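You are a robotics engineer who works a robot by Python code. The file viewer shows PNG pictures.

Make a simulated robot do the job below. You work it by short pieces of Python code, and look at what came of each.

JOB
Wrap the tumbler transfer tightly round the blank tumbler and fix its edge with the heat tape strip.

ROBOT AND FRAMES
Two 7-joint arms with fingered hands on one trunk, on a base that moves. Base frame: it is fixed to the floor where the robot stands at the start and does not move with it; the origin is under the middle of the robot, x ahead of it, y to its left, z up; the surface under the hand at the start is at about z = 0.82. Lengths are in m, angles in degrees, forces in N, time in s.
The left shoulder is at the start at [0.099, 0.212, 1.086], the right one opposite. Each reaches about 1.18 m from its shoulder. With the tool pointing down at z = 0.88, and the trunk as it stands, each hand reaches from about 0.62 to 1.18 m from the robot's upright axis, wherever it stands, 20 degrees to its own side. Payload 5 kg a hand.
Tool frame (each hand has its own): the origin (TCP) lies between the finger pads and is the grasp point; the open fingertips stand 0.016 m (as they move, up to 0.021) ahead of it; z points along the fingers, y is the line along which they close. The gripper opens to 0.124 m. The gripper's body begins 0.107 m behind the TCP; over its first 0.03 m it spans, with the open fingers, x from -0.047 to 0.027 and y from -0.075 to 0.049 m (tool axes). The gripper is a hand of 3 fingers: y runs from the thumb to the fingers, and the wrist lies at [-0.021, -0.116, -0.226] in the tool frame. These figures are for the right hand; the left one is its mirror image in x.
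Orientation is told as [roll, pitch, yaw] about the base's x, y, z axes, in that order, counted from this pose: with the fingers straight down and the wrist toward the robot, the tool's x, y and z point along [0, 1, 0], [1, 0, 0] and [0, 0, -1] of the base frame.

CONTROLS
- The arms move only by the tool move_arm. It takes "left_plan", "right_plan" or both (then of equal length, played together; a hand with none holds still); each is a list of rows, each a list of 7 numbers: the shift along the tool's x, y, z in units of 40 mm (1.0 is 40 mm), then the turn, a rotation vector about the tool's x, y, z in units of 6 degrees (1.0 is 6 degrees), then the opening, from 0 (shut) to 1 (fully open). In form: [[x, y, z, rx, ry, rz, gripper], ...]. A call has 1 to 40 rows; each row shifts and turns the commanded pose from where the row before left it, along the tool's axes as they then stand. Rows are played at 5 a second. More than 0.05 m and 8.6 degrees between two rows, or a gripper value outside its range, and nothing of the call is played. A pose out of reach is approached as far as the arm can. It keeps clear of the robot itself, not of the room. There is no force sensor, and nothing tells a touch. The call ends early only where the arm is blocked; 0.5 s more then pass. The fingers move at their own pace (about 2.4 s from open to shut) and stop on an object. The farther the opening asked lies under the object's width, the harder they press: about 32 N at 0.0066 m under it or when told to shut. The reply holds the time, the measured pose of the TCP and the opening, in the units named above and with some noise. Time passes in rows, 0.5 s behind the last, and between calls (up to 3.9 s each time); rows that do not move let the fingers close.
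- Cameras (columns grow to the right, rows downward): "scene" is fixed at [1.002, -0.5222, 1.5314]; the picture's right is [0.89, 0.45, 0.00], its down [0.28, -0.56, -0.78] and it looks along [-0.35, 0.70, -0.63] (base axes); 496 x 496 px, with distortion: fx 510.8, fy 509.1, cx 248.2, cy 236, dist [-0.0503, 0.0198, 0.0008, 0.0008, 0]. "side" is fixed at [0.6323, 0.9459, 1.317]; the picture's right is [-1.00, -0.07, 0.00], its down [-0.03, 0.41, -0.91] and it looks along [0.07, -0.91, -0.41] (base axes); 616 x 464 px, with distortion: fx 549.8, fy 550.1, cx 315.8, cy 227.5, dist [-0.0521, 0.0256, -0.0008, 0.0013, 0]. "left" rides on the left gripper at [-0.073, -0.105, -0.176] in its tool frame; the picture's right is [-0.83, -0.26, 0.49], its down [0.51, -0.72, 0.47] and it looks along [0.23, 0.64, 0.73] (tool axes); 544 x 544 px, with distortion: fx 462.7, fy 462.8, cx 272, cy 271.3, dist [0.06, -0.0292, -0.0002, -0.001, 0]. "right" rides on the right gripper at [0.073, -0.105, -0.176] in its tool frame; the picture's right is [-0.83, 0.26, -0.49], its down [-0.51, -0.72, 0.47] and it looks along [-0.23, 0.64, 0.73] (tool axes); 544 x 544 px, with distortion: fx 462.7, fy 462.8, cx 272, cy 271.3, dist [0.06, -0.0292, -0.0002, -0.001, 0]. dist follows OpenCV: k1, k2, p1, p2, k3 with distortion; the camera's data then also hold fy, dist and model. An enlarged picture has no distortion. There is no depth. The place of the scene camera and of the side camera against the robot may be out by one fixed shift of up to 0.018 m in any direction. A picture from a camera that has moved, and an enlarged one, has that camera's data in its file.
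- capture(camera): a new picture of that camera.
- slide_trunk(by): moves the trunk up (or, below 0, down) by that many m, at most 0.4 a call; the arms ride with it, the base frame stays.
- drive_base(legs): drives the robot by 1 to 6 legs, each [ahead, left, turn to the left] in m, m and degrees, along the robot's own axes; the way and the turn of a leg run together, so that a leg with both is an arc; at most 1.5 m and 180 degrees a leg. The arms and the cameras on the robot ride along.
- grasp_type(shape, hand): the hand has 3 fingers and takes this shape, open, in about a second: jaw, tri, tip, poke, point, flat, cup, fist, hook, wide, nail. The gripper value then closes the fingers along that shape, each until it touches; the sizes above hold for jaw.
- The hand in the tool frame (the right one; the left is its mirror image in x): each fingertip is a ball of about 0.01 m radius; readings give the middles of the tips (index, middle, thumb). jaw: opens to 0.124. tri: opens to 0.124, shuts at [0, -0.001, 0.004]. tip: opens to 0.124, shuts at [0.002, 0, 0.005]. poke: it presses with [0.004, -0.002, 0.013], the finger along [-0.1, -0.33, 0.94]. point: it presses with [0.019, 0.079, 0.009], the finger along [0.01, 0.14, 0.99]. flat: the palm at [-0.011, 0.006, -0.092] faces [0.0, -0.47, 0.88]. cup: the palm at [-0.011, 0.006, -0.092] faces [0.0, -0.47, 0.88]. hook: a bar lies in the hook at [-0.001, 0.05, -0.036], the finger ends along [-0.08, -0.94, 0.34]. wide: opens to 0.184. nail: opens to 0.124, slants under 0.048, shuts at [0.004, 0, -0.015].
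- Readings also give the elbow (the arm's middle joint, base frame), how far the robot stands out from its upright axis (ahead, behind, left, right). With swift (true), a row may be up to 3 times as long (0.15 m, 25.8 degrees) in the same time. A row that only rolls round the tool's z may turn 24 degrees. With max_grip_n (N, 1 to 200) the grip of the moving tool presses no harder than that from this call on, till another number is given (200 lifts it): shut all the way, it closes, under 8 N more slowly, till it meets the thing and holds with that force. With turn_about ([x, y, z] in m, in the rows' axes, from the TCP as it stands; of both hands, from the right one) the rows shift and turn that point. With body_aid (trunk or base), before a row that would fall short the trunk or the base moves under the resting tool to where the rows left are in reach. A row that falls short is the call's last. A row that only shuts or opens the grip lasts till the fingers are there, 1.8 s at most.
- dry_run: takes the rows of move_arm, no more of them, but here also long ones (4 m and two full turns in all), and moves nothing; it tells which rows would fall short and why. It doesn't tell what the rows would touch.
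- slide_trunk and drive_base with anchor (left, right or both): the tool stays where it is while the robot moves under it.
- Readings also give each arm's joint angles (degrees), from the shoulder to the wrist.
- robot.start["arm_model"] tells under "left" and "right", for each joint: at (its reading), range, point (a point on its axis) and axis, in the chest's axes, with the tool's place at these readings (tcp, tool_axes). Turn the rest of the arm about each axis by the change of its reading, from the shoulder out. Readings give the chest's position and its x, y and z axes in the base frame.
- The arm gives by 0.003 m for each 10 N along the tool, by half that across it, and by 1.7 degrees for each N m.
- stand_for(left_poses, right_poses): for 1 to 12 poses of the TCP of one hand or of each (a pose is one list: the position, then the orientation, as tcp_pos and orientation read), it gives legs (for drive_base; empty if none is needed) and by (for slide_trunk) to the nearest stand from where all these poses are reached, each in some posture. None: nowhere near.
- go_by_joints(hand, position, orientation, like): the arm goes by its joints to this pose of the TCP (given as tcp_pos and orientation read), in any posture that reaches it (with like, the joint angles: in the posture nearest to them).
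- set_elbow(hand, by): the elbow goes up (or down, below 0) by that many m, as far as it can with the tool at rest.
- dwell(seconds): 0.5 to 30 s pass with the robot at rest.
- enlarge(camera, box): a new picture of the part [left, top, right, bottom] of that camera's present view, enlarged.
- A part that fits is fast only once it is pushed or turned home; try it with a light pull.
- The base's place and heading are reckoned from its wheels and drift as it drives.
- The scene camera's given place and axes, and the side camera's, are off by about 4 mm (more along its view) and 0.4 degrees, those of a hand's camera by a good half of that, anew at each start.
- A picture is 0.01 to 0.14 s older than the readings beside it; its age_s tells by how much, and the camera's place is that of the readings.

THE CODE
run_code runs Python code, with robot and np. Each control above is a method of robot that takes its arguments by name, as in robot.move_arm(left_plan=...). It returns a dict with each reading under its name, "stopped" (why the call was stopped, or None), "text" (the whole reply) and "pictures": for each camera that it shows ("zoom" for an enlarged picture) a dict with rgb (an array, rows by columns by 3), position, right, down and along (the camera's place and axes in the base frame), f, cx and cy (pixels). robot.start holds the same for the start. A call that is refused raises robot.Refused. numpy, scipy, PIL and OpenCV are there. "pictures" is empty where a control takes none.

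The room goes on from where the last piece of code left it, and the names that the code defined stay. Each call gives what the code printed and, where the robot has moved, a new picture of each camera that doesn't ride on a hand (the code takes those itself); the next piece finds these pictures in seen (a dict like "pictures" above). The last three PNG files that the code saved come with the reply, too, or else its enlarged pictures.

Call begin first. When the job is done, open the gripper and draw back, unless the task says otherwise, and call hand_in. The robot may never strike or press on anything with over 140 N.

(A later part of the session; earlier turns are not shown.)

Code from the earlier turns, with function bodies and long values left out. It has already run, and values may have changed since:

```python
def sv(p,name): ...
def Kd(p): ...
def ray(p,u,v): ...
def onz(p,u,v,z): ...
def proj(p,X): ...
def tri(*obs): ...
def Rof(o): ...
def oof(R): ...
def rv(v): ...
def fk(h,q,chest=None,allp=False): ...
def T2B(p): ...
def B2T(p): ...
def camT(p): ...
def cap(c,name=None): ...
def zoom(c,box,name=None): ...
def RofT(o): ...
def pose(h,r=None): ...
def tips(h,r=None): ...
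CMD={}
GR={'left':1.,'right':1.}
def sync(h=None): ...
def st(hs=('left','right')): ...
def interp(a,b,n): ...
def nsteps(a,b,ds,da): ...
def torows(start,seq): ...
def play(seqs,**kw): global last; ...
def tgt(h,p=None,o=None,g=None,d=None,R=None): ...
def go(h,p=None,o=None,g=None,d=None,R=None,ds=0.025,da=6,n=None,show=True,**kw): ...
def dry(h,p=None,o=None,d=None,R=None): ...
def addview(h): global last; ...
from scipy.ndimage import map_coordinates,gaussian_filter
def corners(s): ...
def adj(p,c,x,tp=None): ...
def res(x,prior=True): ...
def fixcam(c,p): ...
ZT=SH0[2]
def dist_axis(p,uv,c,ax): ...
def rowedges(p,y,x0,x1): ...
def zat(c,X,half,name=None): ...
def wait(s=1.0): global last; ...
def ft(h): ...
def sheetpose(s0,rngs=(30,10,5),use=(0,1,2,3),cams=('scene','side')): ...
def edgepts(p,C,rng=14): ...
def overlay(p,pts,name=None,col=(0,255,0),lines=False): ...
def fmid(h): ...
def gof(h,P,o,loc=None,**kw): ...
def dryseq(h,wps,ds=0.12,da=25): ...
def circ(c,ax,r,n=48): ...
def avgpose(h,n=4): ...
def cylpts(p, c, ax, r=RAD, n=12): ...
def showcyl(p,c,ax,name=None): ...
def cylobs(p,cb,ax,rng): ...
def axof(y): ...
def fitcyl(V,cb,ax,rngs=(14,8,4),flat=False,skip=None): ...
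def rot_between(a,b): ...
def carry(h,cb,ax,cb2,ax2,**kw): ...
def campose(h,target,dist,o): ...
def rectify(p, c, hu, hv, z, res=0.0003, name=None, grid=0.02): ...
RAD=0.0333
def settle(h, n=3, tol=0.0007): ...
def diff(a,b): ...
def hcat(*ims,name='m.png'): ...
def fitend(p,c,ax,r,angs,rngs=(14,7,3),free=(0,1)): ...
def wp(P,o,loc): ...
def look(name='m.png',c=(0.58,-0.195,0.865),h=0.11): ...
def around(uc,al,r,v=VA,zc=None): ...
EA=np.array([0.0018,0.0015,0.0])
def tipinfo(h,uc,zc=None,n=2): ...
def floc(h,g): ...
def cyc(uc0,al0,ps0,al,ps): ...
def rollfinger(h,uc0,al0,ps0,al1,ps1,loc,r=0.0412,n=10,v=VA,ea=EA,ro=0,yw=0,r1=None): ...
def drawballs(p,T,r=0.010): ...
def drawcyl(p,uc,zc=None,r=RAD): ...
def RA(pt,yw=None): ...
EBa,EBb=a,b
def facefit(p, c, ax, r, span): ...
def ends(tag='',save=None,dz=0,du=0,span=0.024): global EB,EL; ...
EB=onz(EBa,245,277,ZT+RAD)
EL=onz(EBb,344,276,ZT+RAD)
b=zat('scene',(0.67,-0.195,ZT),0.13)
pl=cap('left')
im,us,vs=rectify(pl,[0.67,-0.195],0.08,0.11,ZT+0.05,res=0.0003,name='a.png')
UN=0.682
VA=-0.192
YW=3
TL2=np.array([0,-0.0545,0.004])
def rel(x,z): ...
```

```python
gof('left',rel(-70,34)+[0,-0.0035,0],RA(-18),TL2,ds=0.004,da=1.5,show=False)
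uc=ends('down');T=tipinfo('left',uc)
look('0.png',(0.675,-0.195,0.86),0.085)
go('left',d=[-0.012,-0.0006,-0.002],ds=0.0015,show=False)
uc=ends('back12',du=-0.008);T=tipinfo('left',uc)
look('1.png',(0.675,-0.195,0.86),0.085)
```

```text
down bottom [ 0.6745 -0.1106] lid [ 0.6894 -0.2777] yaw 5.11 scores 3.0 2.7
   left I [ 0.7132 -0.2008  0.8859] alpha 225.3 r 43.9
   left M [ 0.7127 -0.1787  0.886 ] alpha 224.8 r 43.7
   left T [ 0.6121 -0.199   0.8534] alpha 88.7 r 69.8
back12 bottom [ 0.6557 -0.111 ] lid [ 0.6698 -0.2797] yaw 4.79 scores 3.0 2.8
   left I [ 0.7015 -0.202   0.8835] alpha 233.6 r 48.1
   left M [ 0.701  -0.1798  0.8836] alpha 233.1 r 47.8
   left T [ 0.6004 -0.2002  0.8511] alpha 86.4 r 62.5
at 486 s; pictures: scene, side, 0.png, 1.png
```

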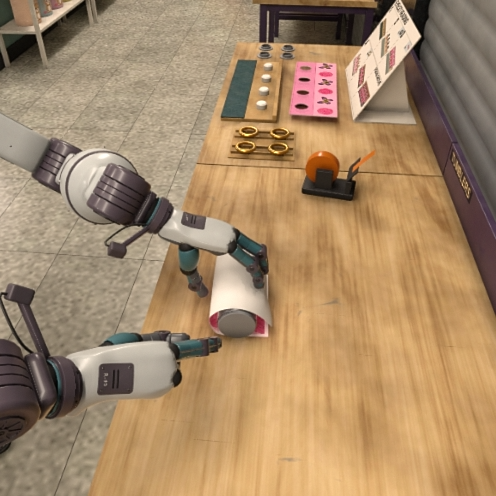

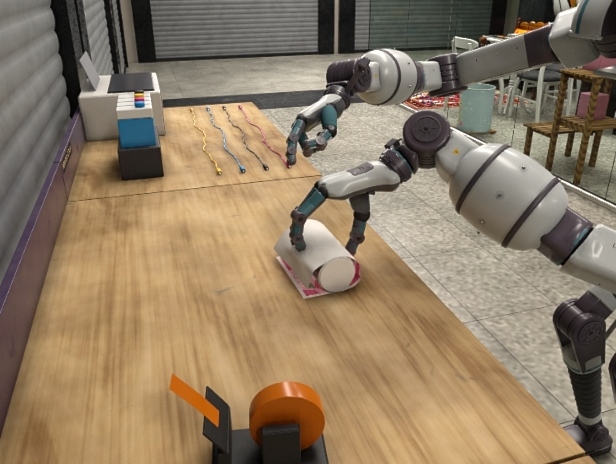

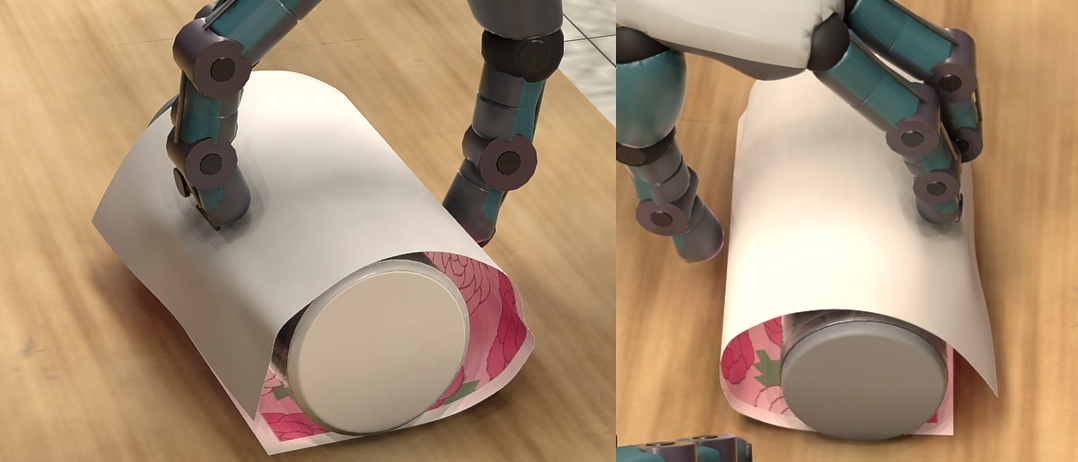

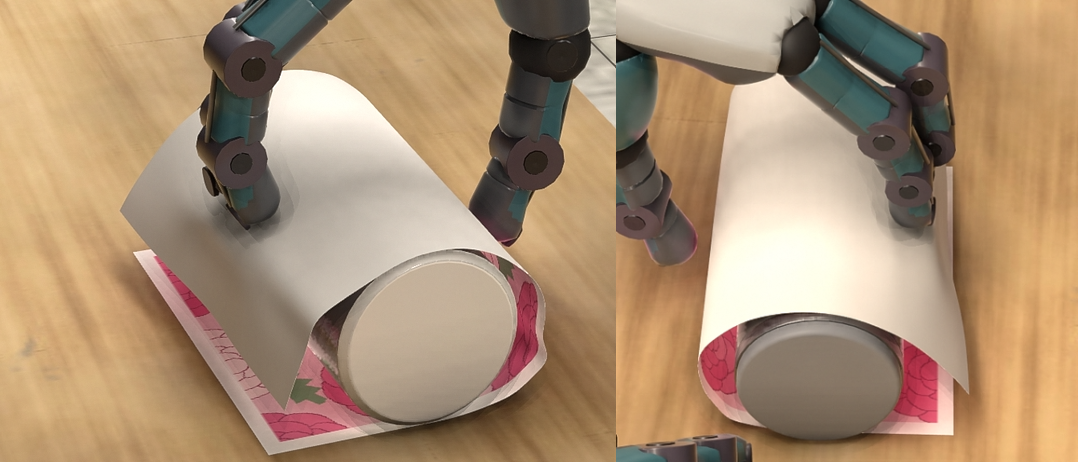

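```python
go('left',d=[-0.014,-0.0007,0],ds=0.0012,show=False)
uc=ends('back',du=-0.010);T=tipinfo('left',uc,n=1)
look('0.png',(0.665,-0.195,0.855),0.08)
go('left',d=[-0.008,-0.0004,0],ds=0.001,show=False)
uc=ends('back',du=-0.006);T=tipinfo('left',uc,n=1)
look('1.png',(0.66,-0.195,0.855),0.08)
```

```text
back bottom [ 0.6445 -0.113 ] lid [ 0.6594 -0.2805] yaw 5.1 scores 3.1 2.7
   left I [ 0.6889 -0.2015  0.8844] alpha 231.4 r 47.2
   left M [ 0.6884 -0.1793  0.8845] alpha 231.0 r 46.9
   left T [ 0.5878 -0.1997  0.852 ] alpha 87.3 r 64.2
back bottom [ 0.6321 -0.1142] lid [ 0.647  -0.2813] yaw 5.11 scores 2.9 2.7
   left I [ 0.6803 -0.2027  0.885 ] alpha 233.6 r 50.7
   left M [ 0.6798 -0.1806  0.8851] alpha 233.2 r 50.3
   left T [ 0.5793 -0.201   0.8526] alpha 87.7 r 60.3
at 492 s; pictures: scene, side, 0.png, 1.png
```

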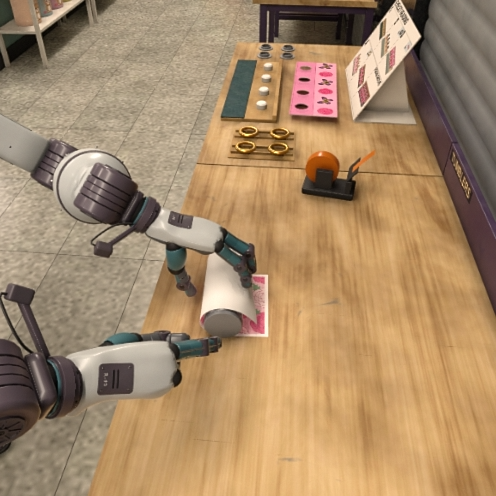

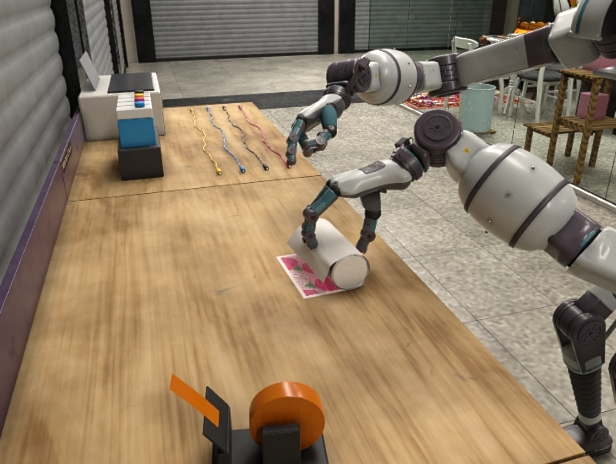

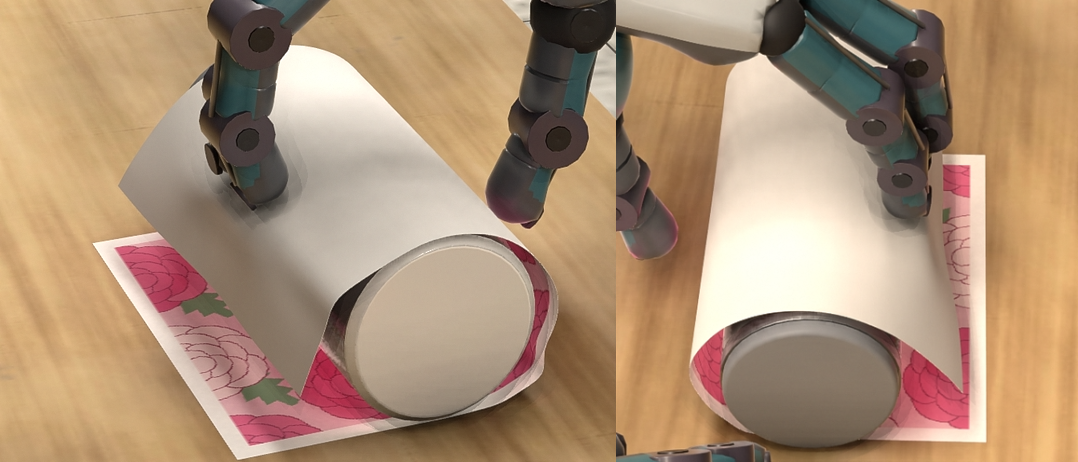

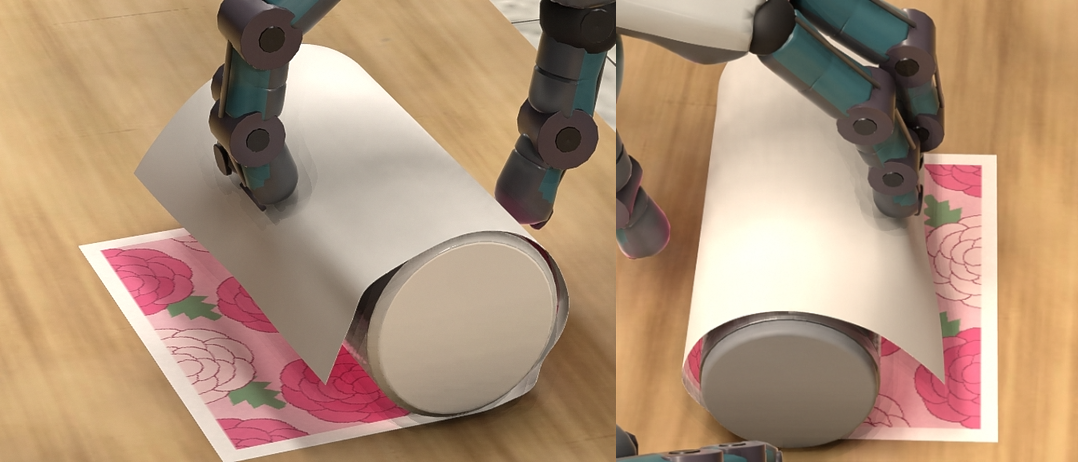

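```python
go('left',d=[-0.006,-0.0003,-0.004],ds=0.001,show=False)
for g in (0.66,0.62):
    go('left',g=g,show=False)
uc=ends('closing',du=-0.003);T=tipinfo('left',uc,n=1);ft('left')
look('0.png',(0.65,-0.195,0.855),0.075)
```

```text
closing bottom [ 0.6227 -0.1142] lid [ 0.6376 -0.2817] yaw 5.1 scores 3.2 2.6
   left I [ 0.6685 -0.2049  0.8793] alpha 237.6 r 45.5
   left M [ 0.6678 -0.1819  0.8798] alpha 236.6 r 45.1
   left T [ 0.5767 -0.2024  0.8508] alpha 85.6 r 53.6
left jaw 0.0765 [[-0.0081, 0.0469, 0.0048], [0.0149, 0.0476, 0.0045], [-0.0005, -0.049, 0.0036]]
at 496 s; pictures: scene, side, 0.png
```

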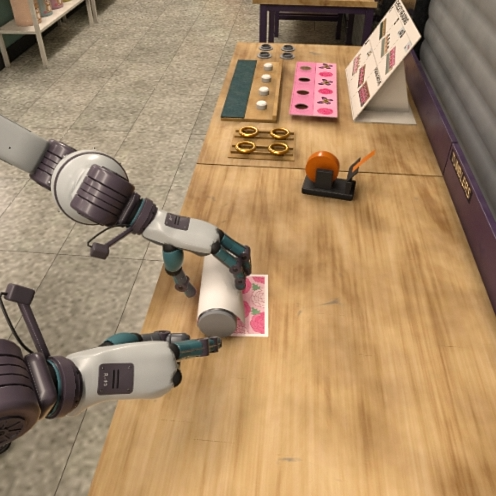

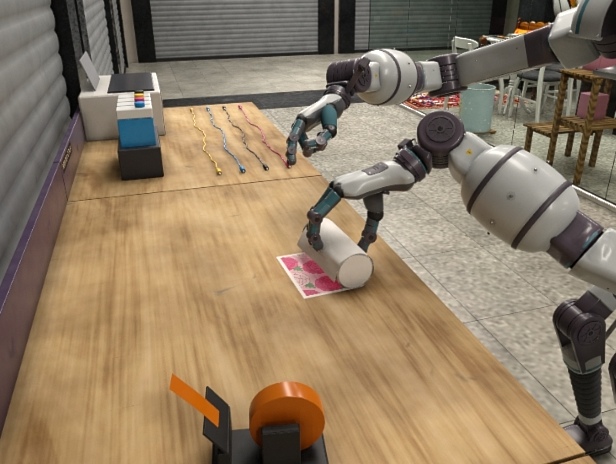

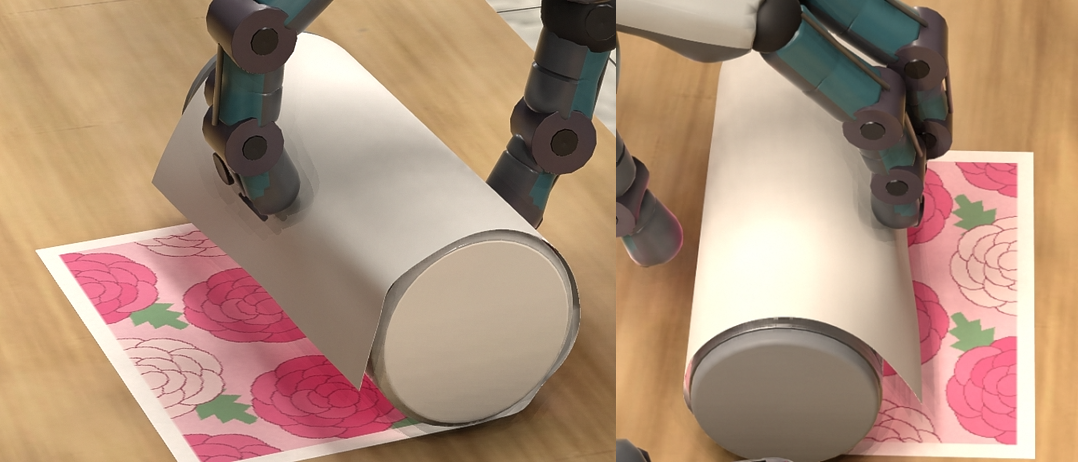

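```python
a=zat('side',(0.635,-0.115,0.855),0.048);b=zat('scene',(0.645,-0.275,0.858),0.052)
ax=np.array([np.sin(np.radians(5.1)),-np.cos(np.radians(5.1)),0])
a2=overlay(a,circ(EB+ax*0.002,ax,RAD+0.0005,60));b2=overlay(b,circ(EB+ax*0.162,ax,RAD+0.0005,60))
sv(a2,'0.png');sv(b2,'1.png')
rectify(zat('scene',(0.67,-0.195,ZT),0.13),[0.67,-0.195],0.08,0.11,ZT,res=0.0004,name='2.png');
```

```text
at 496 s; pictures: 0.png, 1.png, 2.png
```

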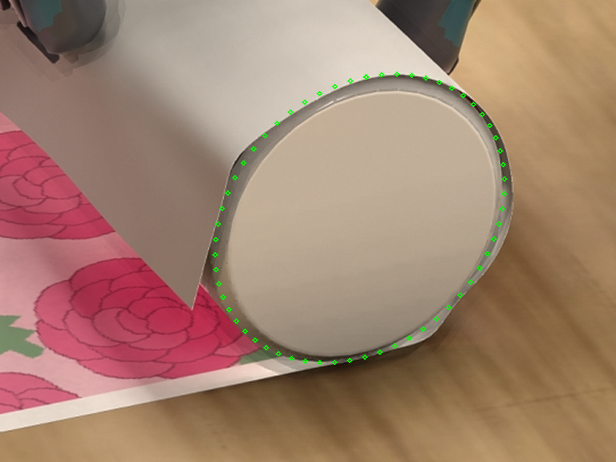

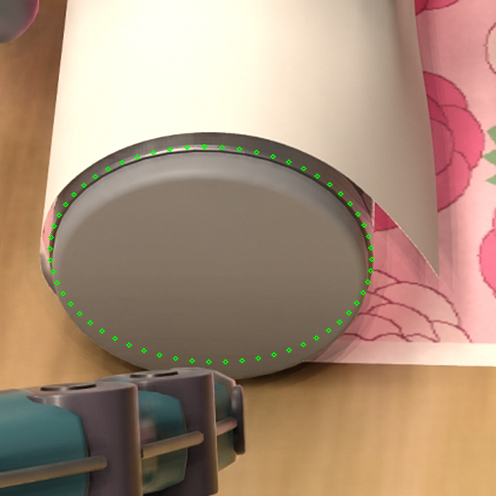

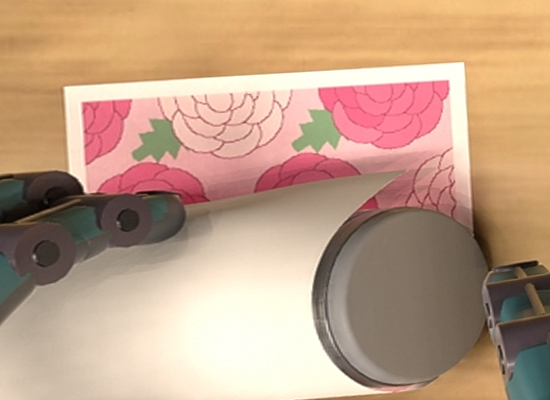

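```python
FL2=np.array([0.0035,0.0472,0.0047])
go('left',d=[0,-0.0025,0],n=2,show=False)
Pc=CMD['left'][0]+CMD['left'][1]@FL2;Tm=(T[0]+T[1])/2;EA2=Pc-Tm-[0,-0.0025,0];print('trim',EA2)
VA=Tm[1]-0.0025;uc0=uc
def arc(uc,al,pt,r=0.0428,n=3):
    gof('left',around(uc,al,r,VA)+EA2,RA(pt,3),FL2,n=n,show=False)
arc(uc0,238,-18);arc(uc0-0.0015,242,-18);arc(uc0-0.0025,246,-18)
uc=ends('246',du=-0.002);T=tipinfo('left',uc,n=1);ft('left')
look('0.png',(0.645,-0.195,0.85),0.07)
```

```text
trim [0.0022 0.0023 0.0009]
246 bottom [ 0.6223 -0.1142] lid [ 0.6332 -0.2825] yaw 3.72 scores 2.6 2.7
   left I [ 0.6671 -0.207   0.8719] alpha 246.7 r 42.8
   left M [ 0.6667 -0.1847  0.8727] alpha 245.5 r 42.8
   left T [ 0.5756 -0.205   0.8434] alpha 77.5 r 53.4
left jaw 0.0765 [[-0.0074, 0.0466, 0.005], [0.0149, 0.0476, 0.0045], [-0.0005, -0.049, 0.0036]]
at 501 s; pictures: scene, side, 0.png
```

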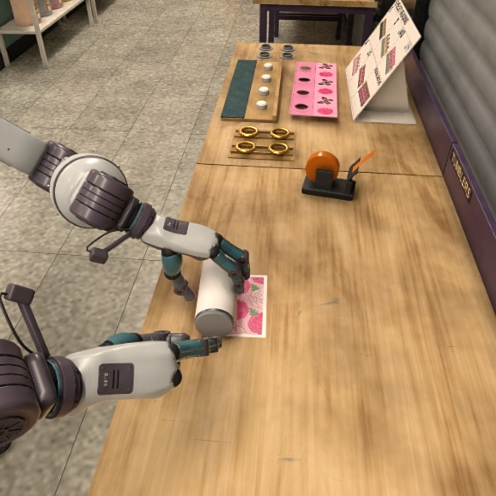

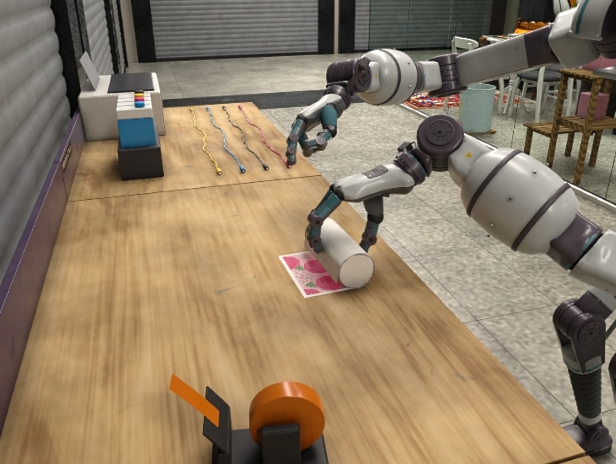

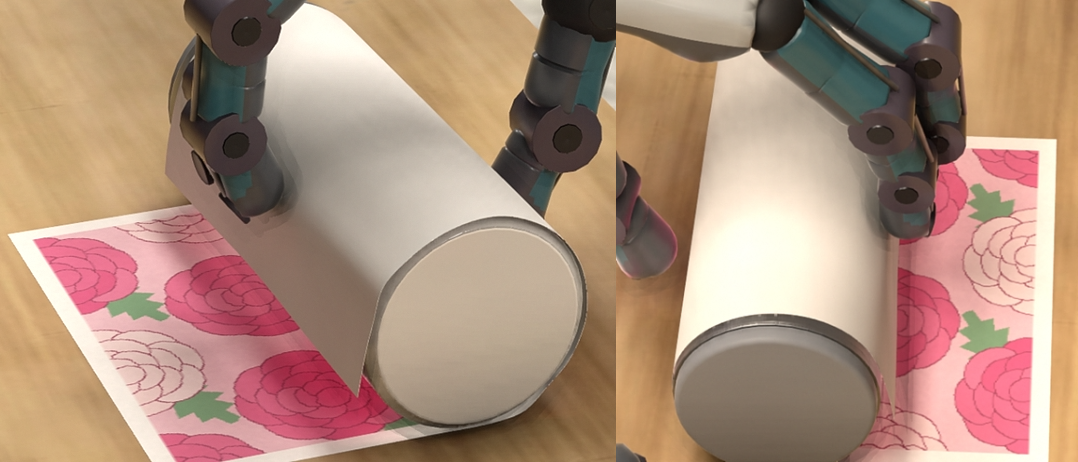

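```python
arc(uc0-0.0035,250,-18);arc(uc0-0.0045,254.5,-18)
uc=ends('255',du=-0.002);T=tipinfo('left',uc,n=1);ft('left')
look('0.png',(0.645,-0.195,0.85),0.07)
# close while moving the TCP so that the fingers keep their place (pressing back by a hair)
Pf=CMD['left'][0]+CMD['left'][1]@FL2;R=CMD['left'][1]
for g,y in ((0.585,0.0457),(0.55,0.0440)):
    gof('left',Pf,R,[0.0035,y,0.0047],g=g,n=3,show=False);ft('left')
T=tipinfo('left',uc,n=1)
look('1.png',(0.645,-0.195,0.85),0.07)
```

```text
255 bottom [ 0.6187 -0.1138] lid [ 0.6328 -0.2829] yaw 4.78 scores 3.1 2.5
   left I [ 0.6669 -0.2052  0.8661] alpha 254.8 r 42.7
   left M [ 0.6659 -0.1834  0.8656] alpha 255.1 r 41.5
   left T [ 0.5743 -0.2037  0.8368] alpha 70.5 r 54.6
left jaw 0.0774 [[-0.007, 0.048, 0.0046], [0.0149, 0.048, 0.0051], [-0.0005, -0.049, 0.0036]]
left jaw 0.0733 [[-0.0077, 0.0463, 0.0055], [0.0155, 0.0471, 0.0044], [-0.0001, -0.0469, 0.0043]]
left jaw 0.0687 [[-0.0084, 0.044, 0.0042], [0.0148, 0.0441, 0.0052], [0.0003, -0.0447, 0.0038]]
   left I [ 0.6672 -0.2076  0.8658] alpha 255.4 r 42.9
   left M [ 0.6664 -0.1844  0.8649] alpha 256.3 r 41.9
   left T [ 0.5825 -0.2033  0.8386] alpha 69.3 r 46.3
at 506 s; pictures: scene, side, 0.png, 1.png
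```

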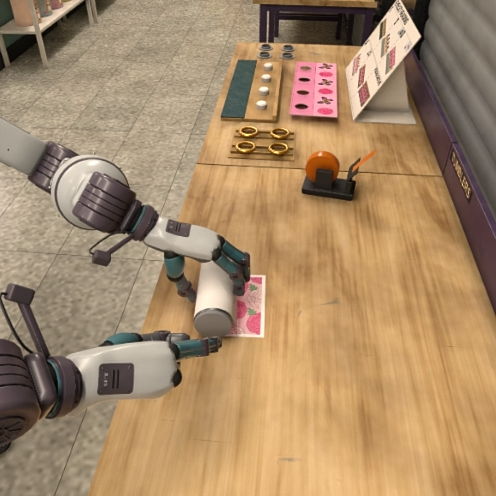

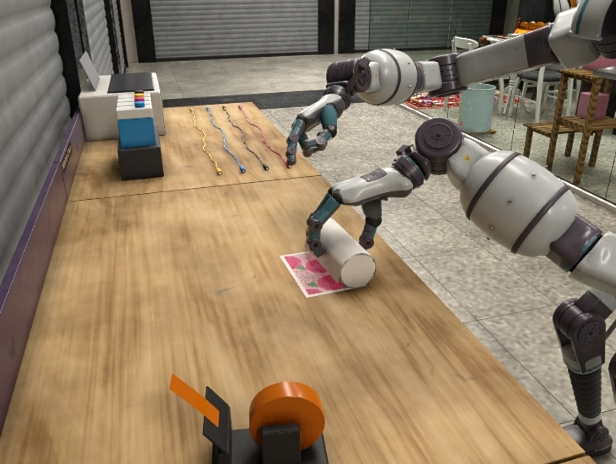

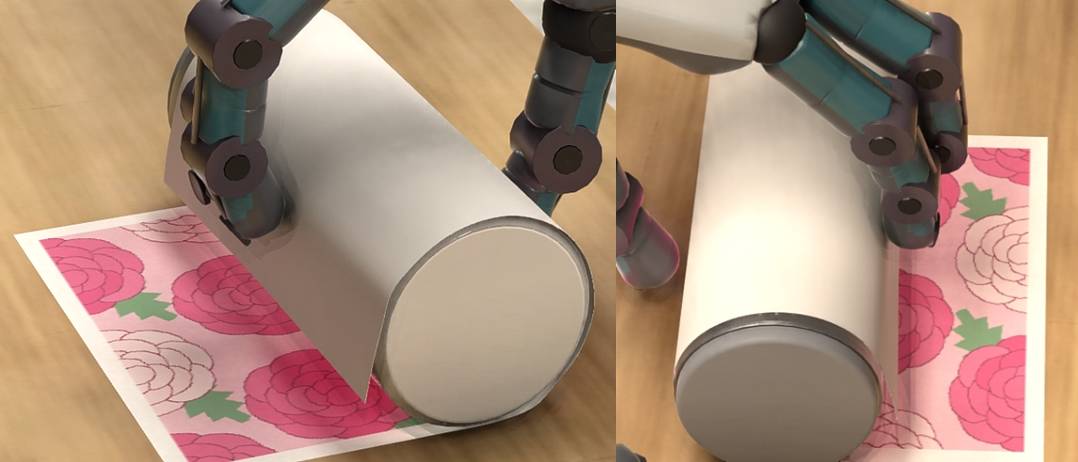

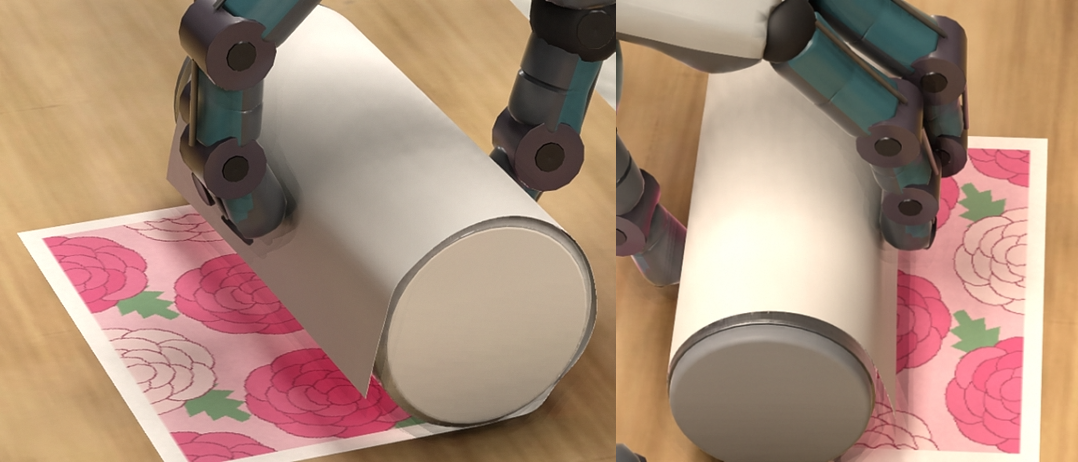

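```python
gof('left',Pf,R,[0.0035,0.0428,0.0047],g=0.515,n=3,show=False,max_grip_n=22);ft('left')
go('left',g=0.48,show=False);ft('left')
go('left',g=0.45,show=False);ft('left')
uc=ends('grip');T=tipinfo('left',uc,n=2);st(['left'])
look('0.png',(0.64,-0.195,0.85),0.07)
rectify(zat('scene',(0.67,-0.195,ZT),0.13),[0.67,-0.195],0.08,0.11,ZT,res=0.0004,name='2.png');
```

```text
left jaw 0.0655 [[-0.0095, 0.0421, 0.0045], [0.015, 0.0428, 0.0044], [-0.0001, -0.0444, 0.0043]]
left jaw 0.0645 [[-0.0098, 0.0419, 0.0044], [0.0155, 0.0419, 0.0055], [-0.0005, -0.0444, 0.0026]]
left jaw 0.0644 [[-0.0077, 0.0414, 0.005], [0.016, 0.0421, 0.0057], [0.0004, -0.0431, 0.004]]
grip bottom [ 0.6179 -0.1142] lid [ 0.6324 -0.2813] yaw 4.97 scores 3.1 2.8
   left I [ 0.6669 -0.2057  0.8649] alpha 256.7 r 42.9
   left M [ 0.6665 -0.1819  0.8644] alpha 257.1 r 42.4
   left T [ 0.5859 -0.2019  0.8398] alpha 68.9 r 42.1
left p [ 0.6256 -0.2002  0.8569] o [  0.  -17.9   3.1] gap 0.0643 err mm [-1.6 -0.9 -1.6] deg [-0.   0.1  0.1] q [69.5, 19.4, -48.3, 103.9, -0.5, -82.3, 53.3]
at 511 s; pictures: scene, side, 0.png, 2.png
```

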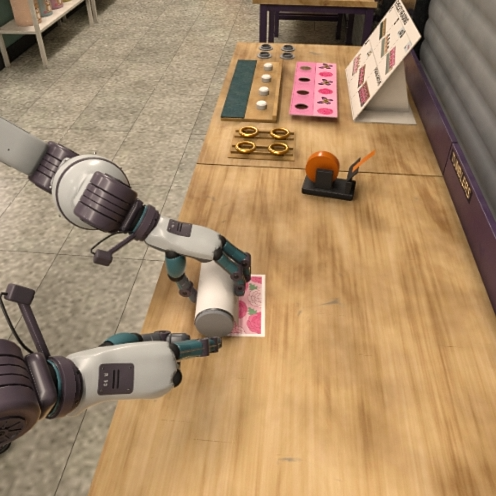

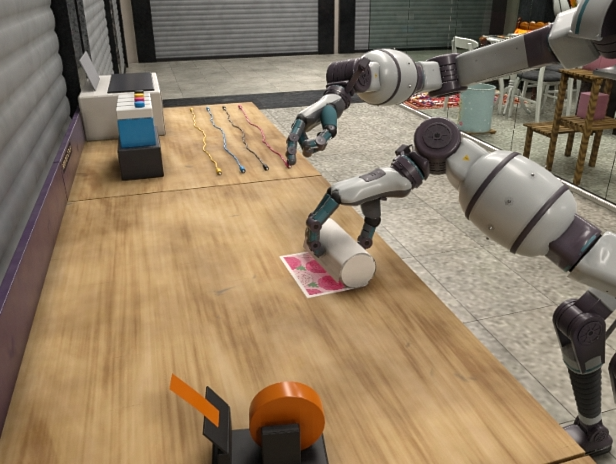

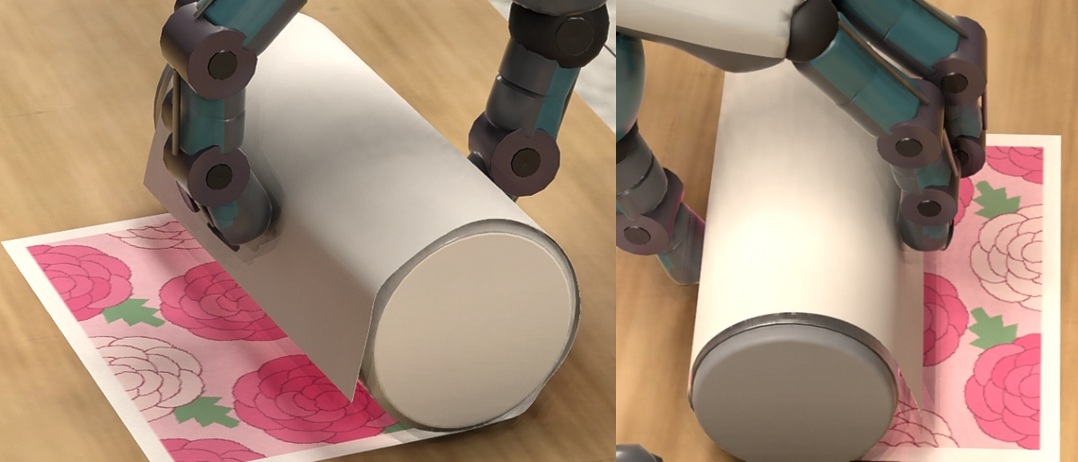

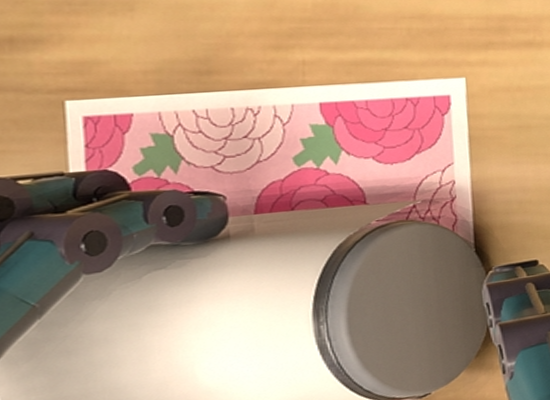

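```python
def axdir(yw): return np.array([-np.sin(np.radians(yw)),np.cos(np.radians(yw)),0])   # toward the left
def turn(h,c,ang,d=(0,0,0),yw=4,n=None,da=2.5):
    p,R=CMD[h];n=n or max(1,int(np.ceil(abs(ang)/da)));seq=[]
    for t in np.arange(1,n+1)/n:
        D=rv(axdir(yw)*ang*t);seq.append((c+np.array(d)*t+D@(p-c),D@R,GR[h]))
    ok=play({h:seq});return c+np.array(d)
C=np.array([0.625,-0.198,ZT+RAD])+[0.0016,0.001,0.001]   # axis point in command space
C=turn('left',C,0,(0,0,0.011),n=5)
C=turn('left',C,20,(0.006,0.0004,0))
look('0.png',(0.645,-0.195,0.855),0.075)
C=turn('left',C,22,(0.010,0.0007,0))
st(['left']);ft('left')
uc=ends('lifted',du=0.016,dz=0.011);T=tipinfo('left',uc,ZT+RAD+0.011,n=1)
look('1.png',(0.65,-0.195,0.855),0.075)
```

```text
left p [ 0.6414 -0.2003  0.8675] o [-0.6 23.9  2.7] gap 0.0643 err mm [-3.4 -2.2 -1. ] deg [ 0.1 -0.1 -0.3] q [86.9, 12.2, -45.5, 75.1, 38.0, -101.3, 42.9]
left jaw 0.0643 [[-0.0077, 0.0414, 0.005], [0.0143, 0.0424, 0.0052], [-0.0012, -0.0439, 0.0044]]
lifted bottom [ 0.6331 -0.115 ] lid [ 0.6464 -0.2821] yaw 4.56 scores 2.9 3.1
   left I [ 0.6779 -0.2062  0.8466] alpha 296.9 r 42.7
   left M [ 0.6775 -0.1842  0.8458] alpha 298.1 r 42.8
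   left T [ 0.5998 -0.2034  0.8815] alpha 111.2 r 42.9
at 523 s; pictures: scene, side, 0.png, 1.png
```

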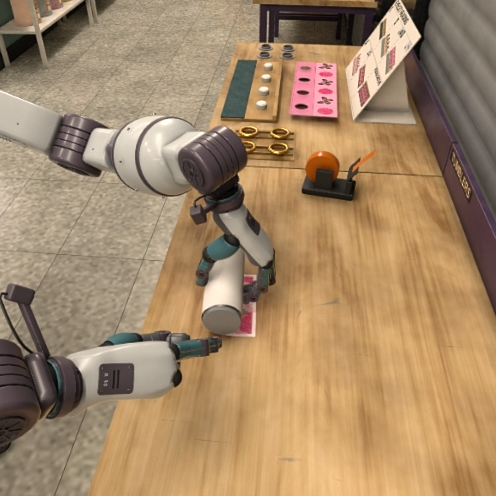

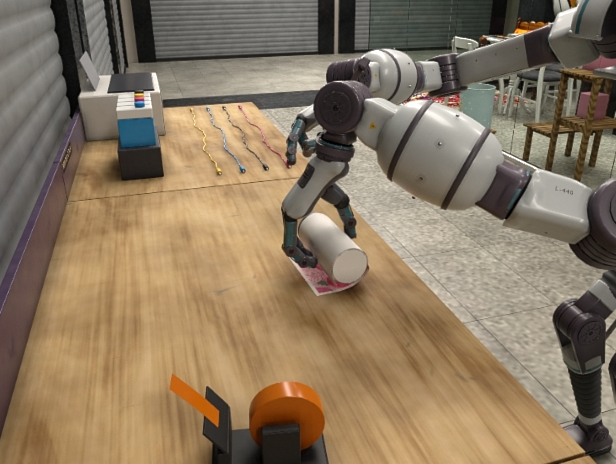

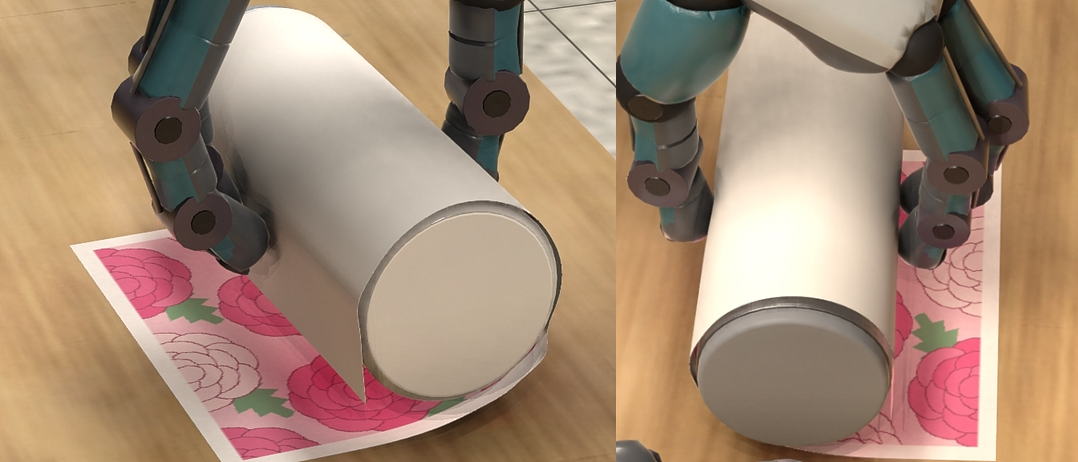

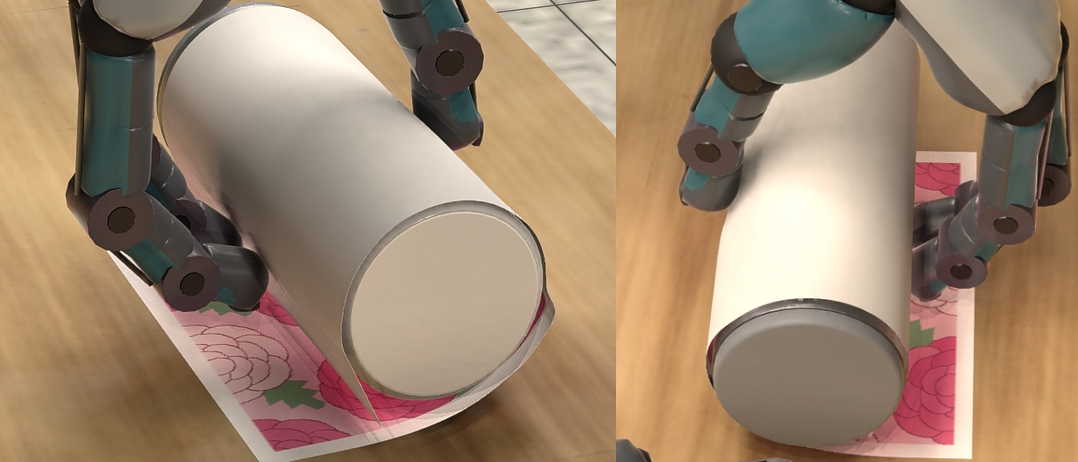

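```python
C=turn('left',C,10,(0.004,0.0003,0));st(['left'])
look('0.png',(0.65,-0.195,0.85),0.07)
C=turn('left',C,-2,(0.001,0,-0.005),n=5)
look('1.png',(0.65,-0.195,0.85),0.07)
C=turn('left',C,-6,(0.0,0,-0.0055),n=6)
uc=ends('down',du=0.005);T=tipinfo('left',uc,n=1);st(['left'])
look('2.png',(0.65,-0.195,0.85),0.07)
```

```text
left p [ 0.6455 -0.1987  0.8659] o [-0.9 34.1  2.9] gap 0.0643 err mm [-3.5 -0.9 -2.3] deg [0.  0.1 0. ] q [92.8, 11.0, -50.5, 63.6, 49.1, -102.3, 41.7]
down bottom [ 0.6385 -0.115 ] lid [ 0.651  -0.2809] yaw 4.32 scores 2.7 2.8
   left I [ 0.6844 -0.2045  0.8341] alpha 297.7 r 44.8
   left M [ 0.684  -0.1825  0.8333] alpha 298.9 r 44.8
   left T [ 0.6077 -0.202   0.872 ] alpha 114.7 r 40.8
left p [ 0.649  -0.1986  0.8567] o [-0.5 26.   3. ] gap 0.0643 err mm [-0.9 -0.8 -1.3] deg [ 0.2  0.  -0.1] q [92.5, 15.2, -56.0, 71.5, 48.4, -96.2, 46.5]
at 532 s; pictures: scene, side, 0.png, 1.png, 2.png
```

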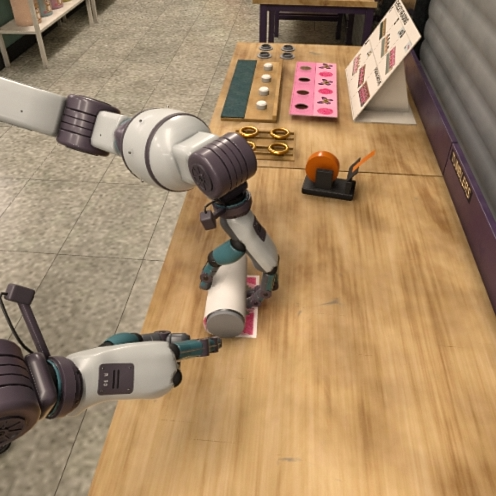

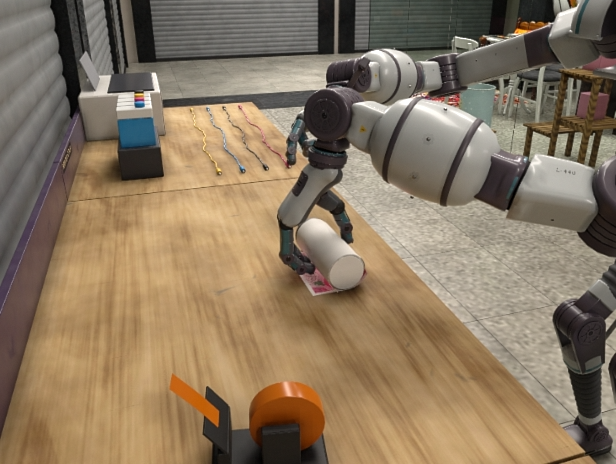

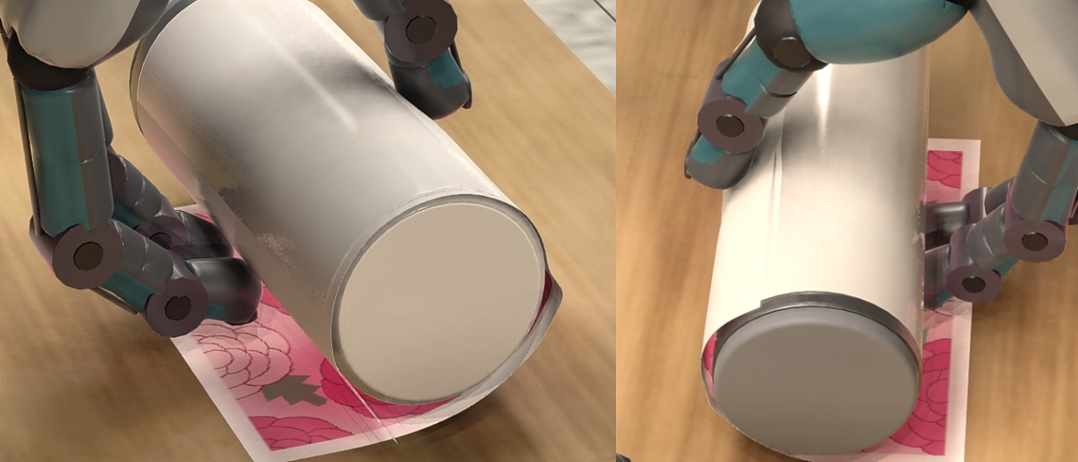

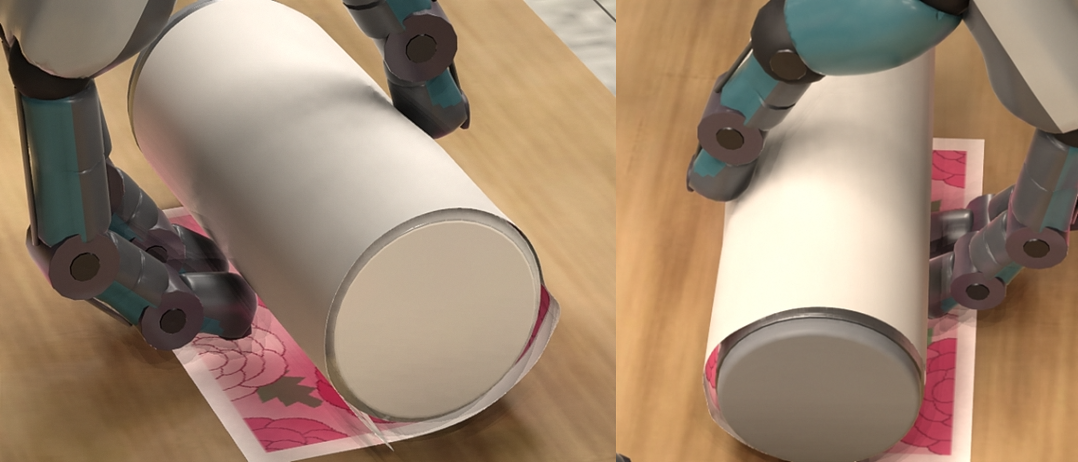

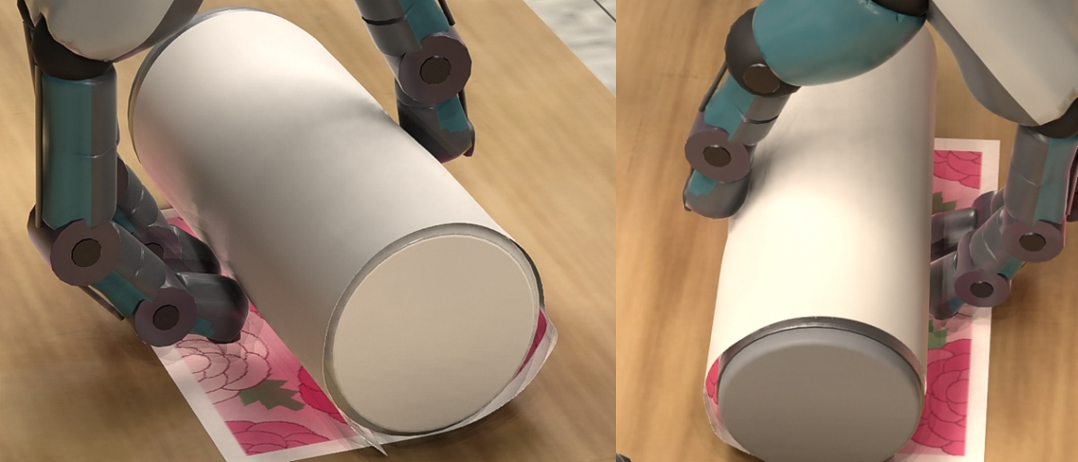

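```python
a=zat('side',(0.645,-0.115,0.845),0.045,'0.png');b=zat('scene',(0.652,-0.275,0.85),0.052,'1.png');pr=cap('right','2.png')
```

```text
at 537 s; pictures: 0.png, 1.png, 2.png
```

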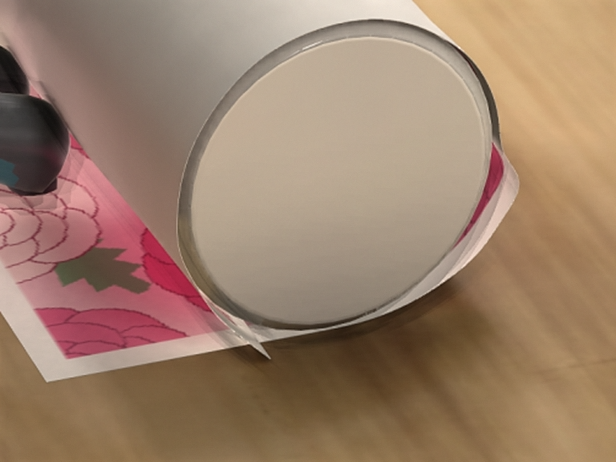

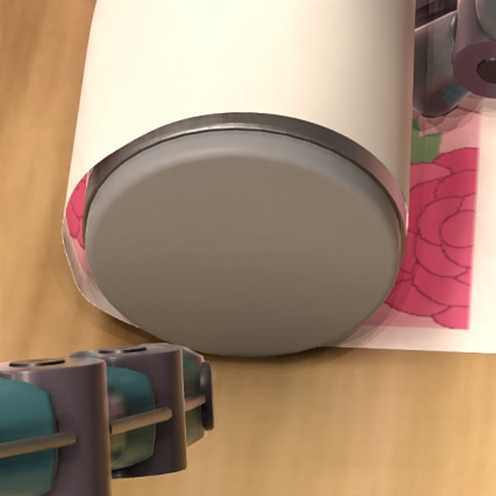

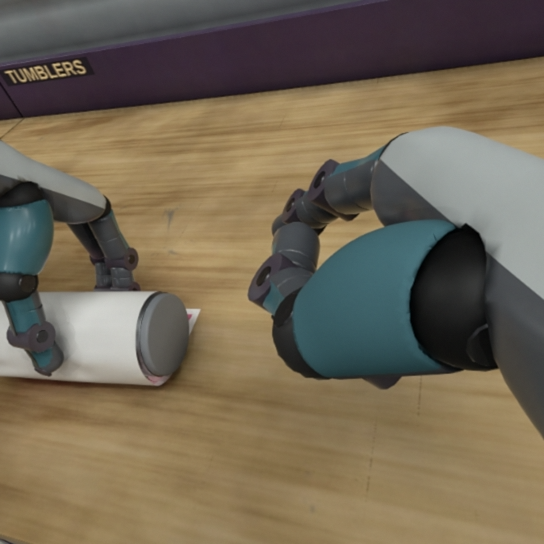

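```python
print('corner',onz(a,270,358,ZT),'base left corner',onz(a,47,381,ZT),'base edge',onz(a,250,345,ZT))
C=turn('left',C,0,(0,0,-0.001),n=1)
C=turn('left',C,0,(-0.007,-0.0005,0),n=7)
uc=ends('pulled',du=-0.007);st(['left'])
a=zat('side',(0.645,-0.115,0.845),0.045,'0.png');b=zat('scene',(0.652,-0.275,0.85),0.052,'1.png')
```

```text
corner [ 0.6546 -0.1089  0.8217] base left corner [ 0.6985 -0.114   0.8217] base edge [ 0.6567 -0.1147  0.8217]
pulled bottom [ 0.6323 -0.115 ] lid [ 0.6444 -0.2817] yaw 4.16 scores 3.0 2.7
left p [ 0.6414 -0.1998  0.8563] o [-0.5 25.9  3. ] gap 0.0643 err mm [-1.4 -1.6 -0.7] deg [ 0.2 -0.1 -0.1] q [92.0, 15.6, -56.0, 72.9, 48.3, -96.7, 47.3]
at 545 s; pictures: scene, side, 0.png, 1.png
```

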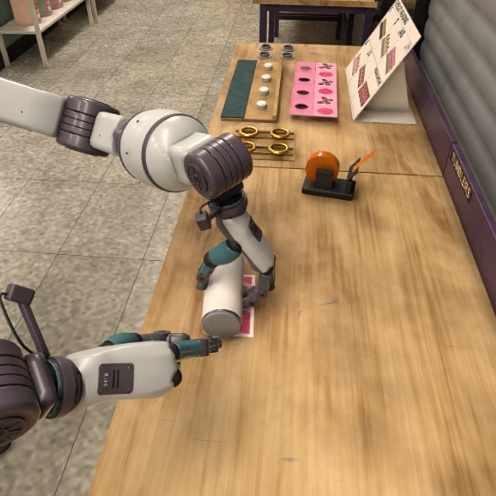

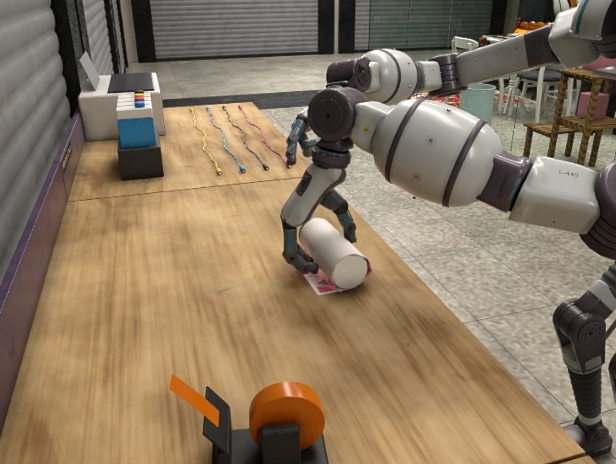

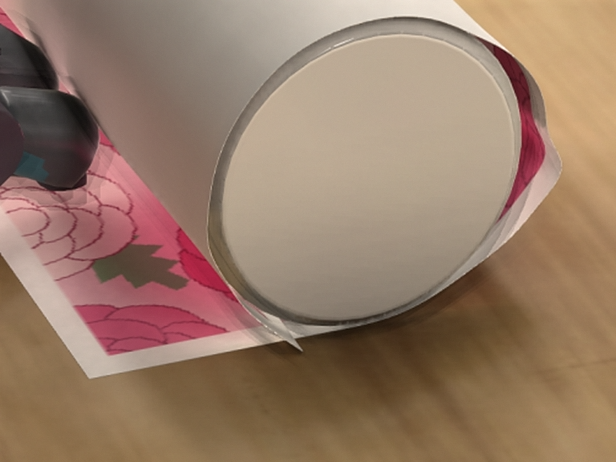

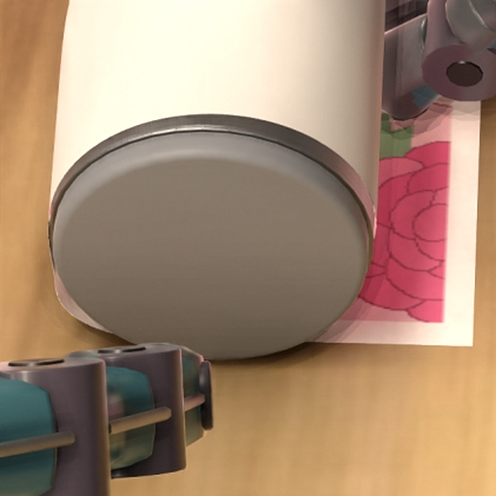

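```python
def tilt(h,c,vec,d=(0,0,0),n=2):
    p,R=CMD[h];seq=[]
    for t in np.arange(1,n+1)/n:
        D=rv(np.array(vec)*t);seq.append((c+np.array(d)*t+D@(p-c),D@R,GR[h]))
    play({h:seq});return c+np.array(d)
C=tilt('left',C,(-1.2,0,0),(0,0,-0.0012))
p,R=avgpose('left',3);print((p-CMD['left'][0])*1000)
C=turn('left',C,0,(-0.008,-0.0005,0),n=8)
uc=ends('pulled',du=-0.008);st(['left'])
a=zat('side',(0.635,-0.115,0.845),0.045,'0.png');b=zat('scene',(0.645,-0.275,0.85),0.052,'1.png')
```

```text
[-1.1952 -1.0795  0.4831]
pulled bottom [ 0.6255 -0.1146] lid [ 0.6368 -0.2825] yaw 3.86 scores 2.8 2.7
left p [ 0.6328 -0.2002  0.8569] o [-1.8 26.   2.3] gap 0.0643 err mm [-2.1 -1.5  1.1] deg [ 0.3 -0.  -0.2] q [91.0, 16.4, -55.2, 74.9, 48.7, -96.7, 47.9]
at 553 s; pictures: scene, side, 0.png, 1.png
```

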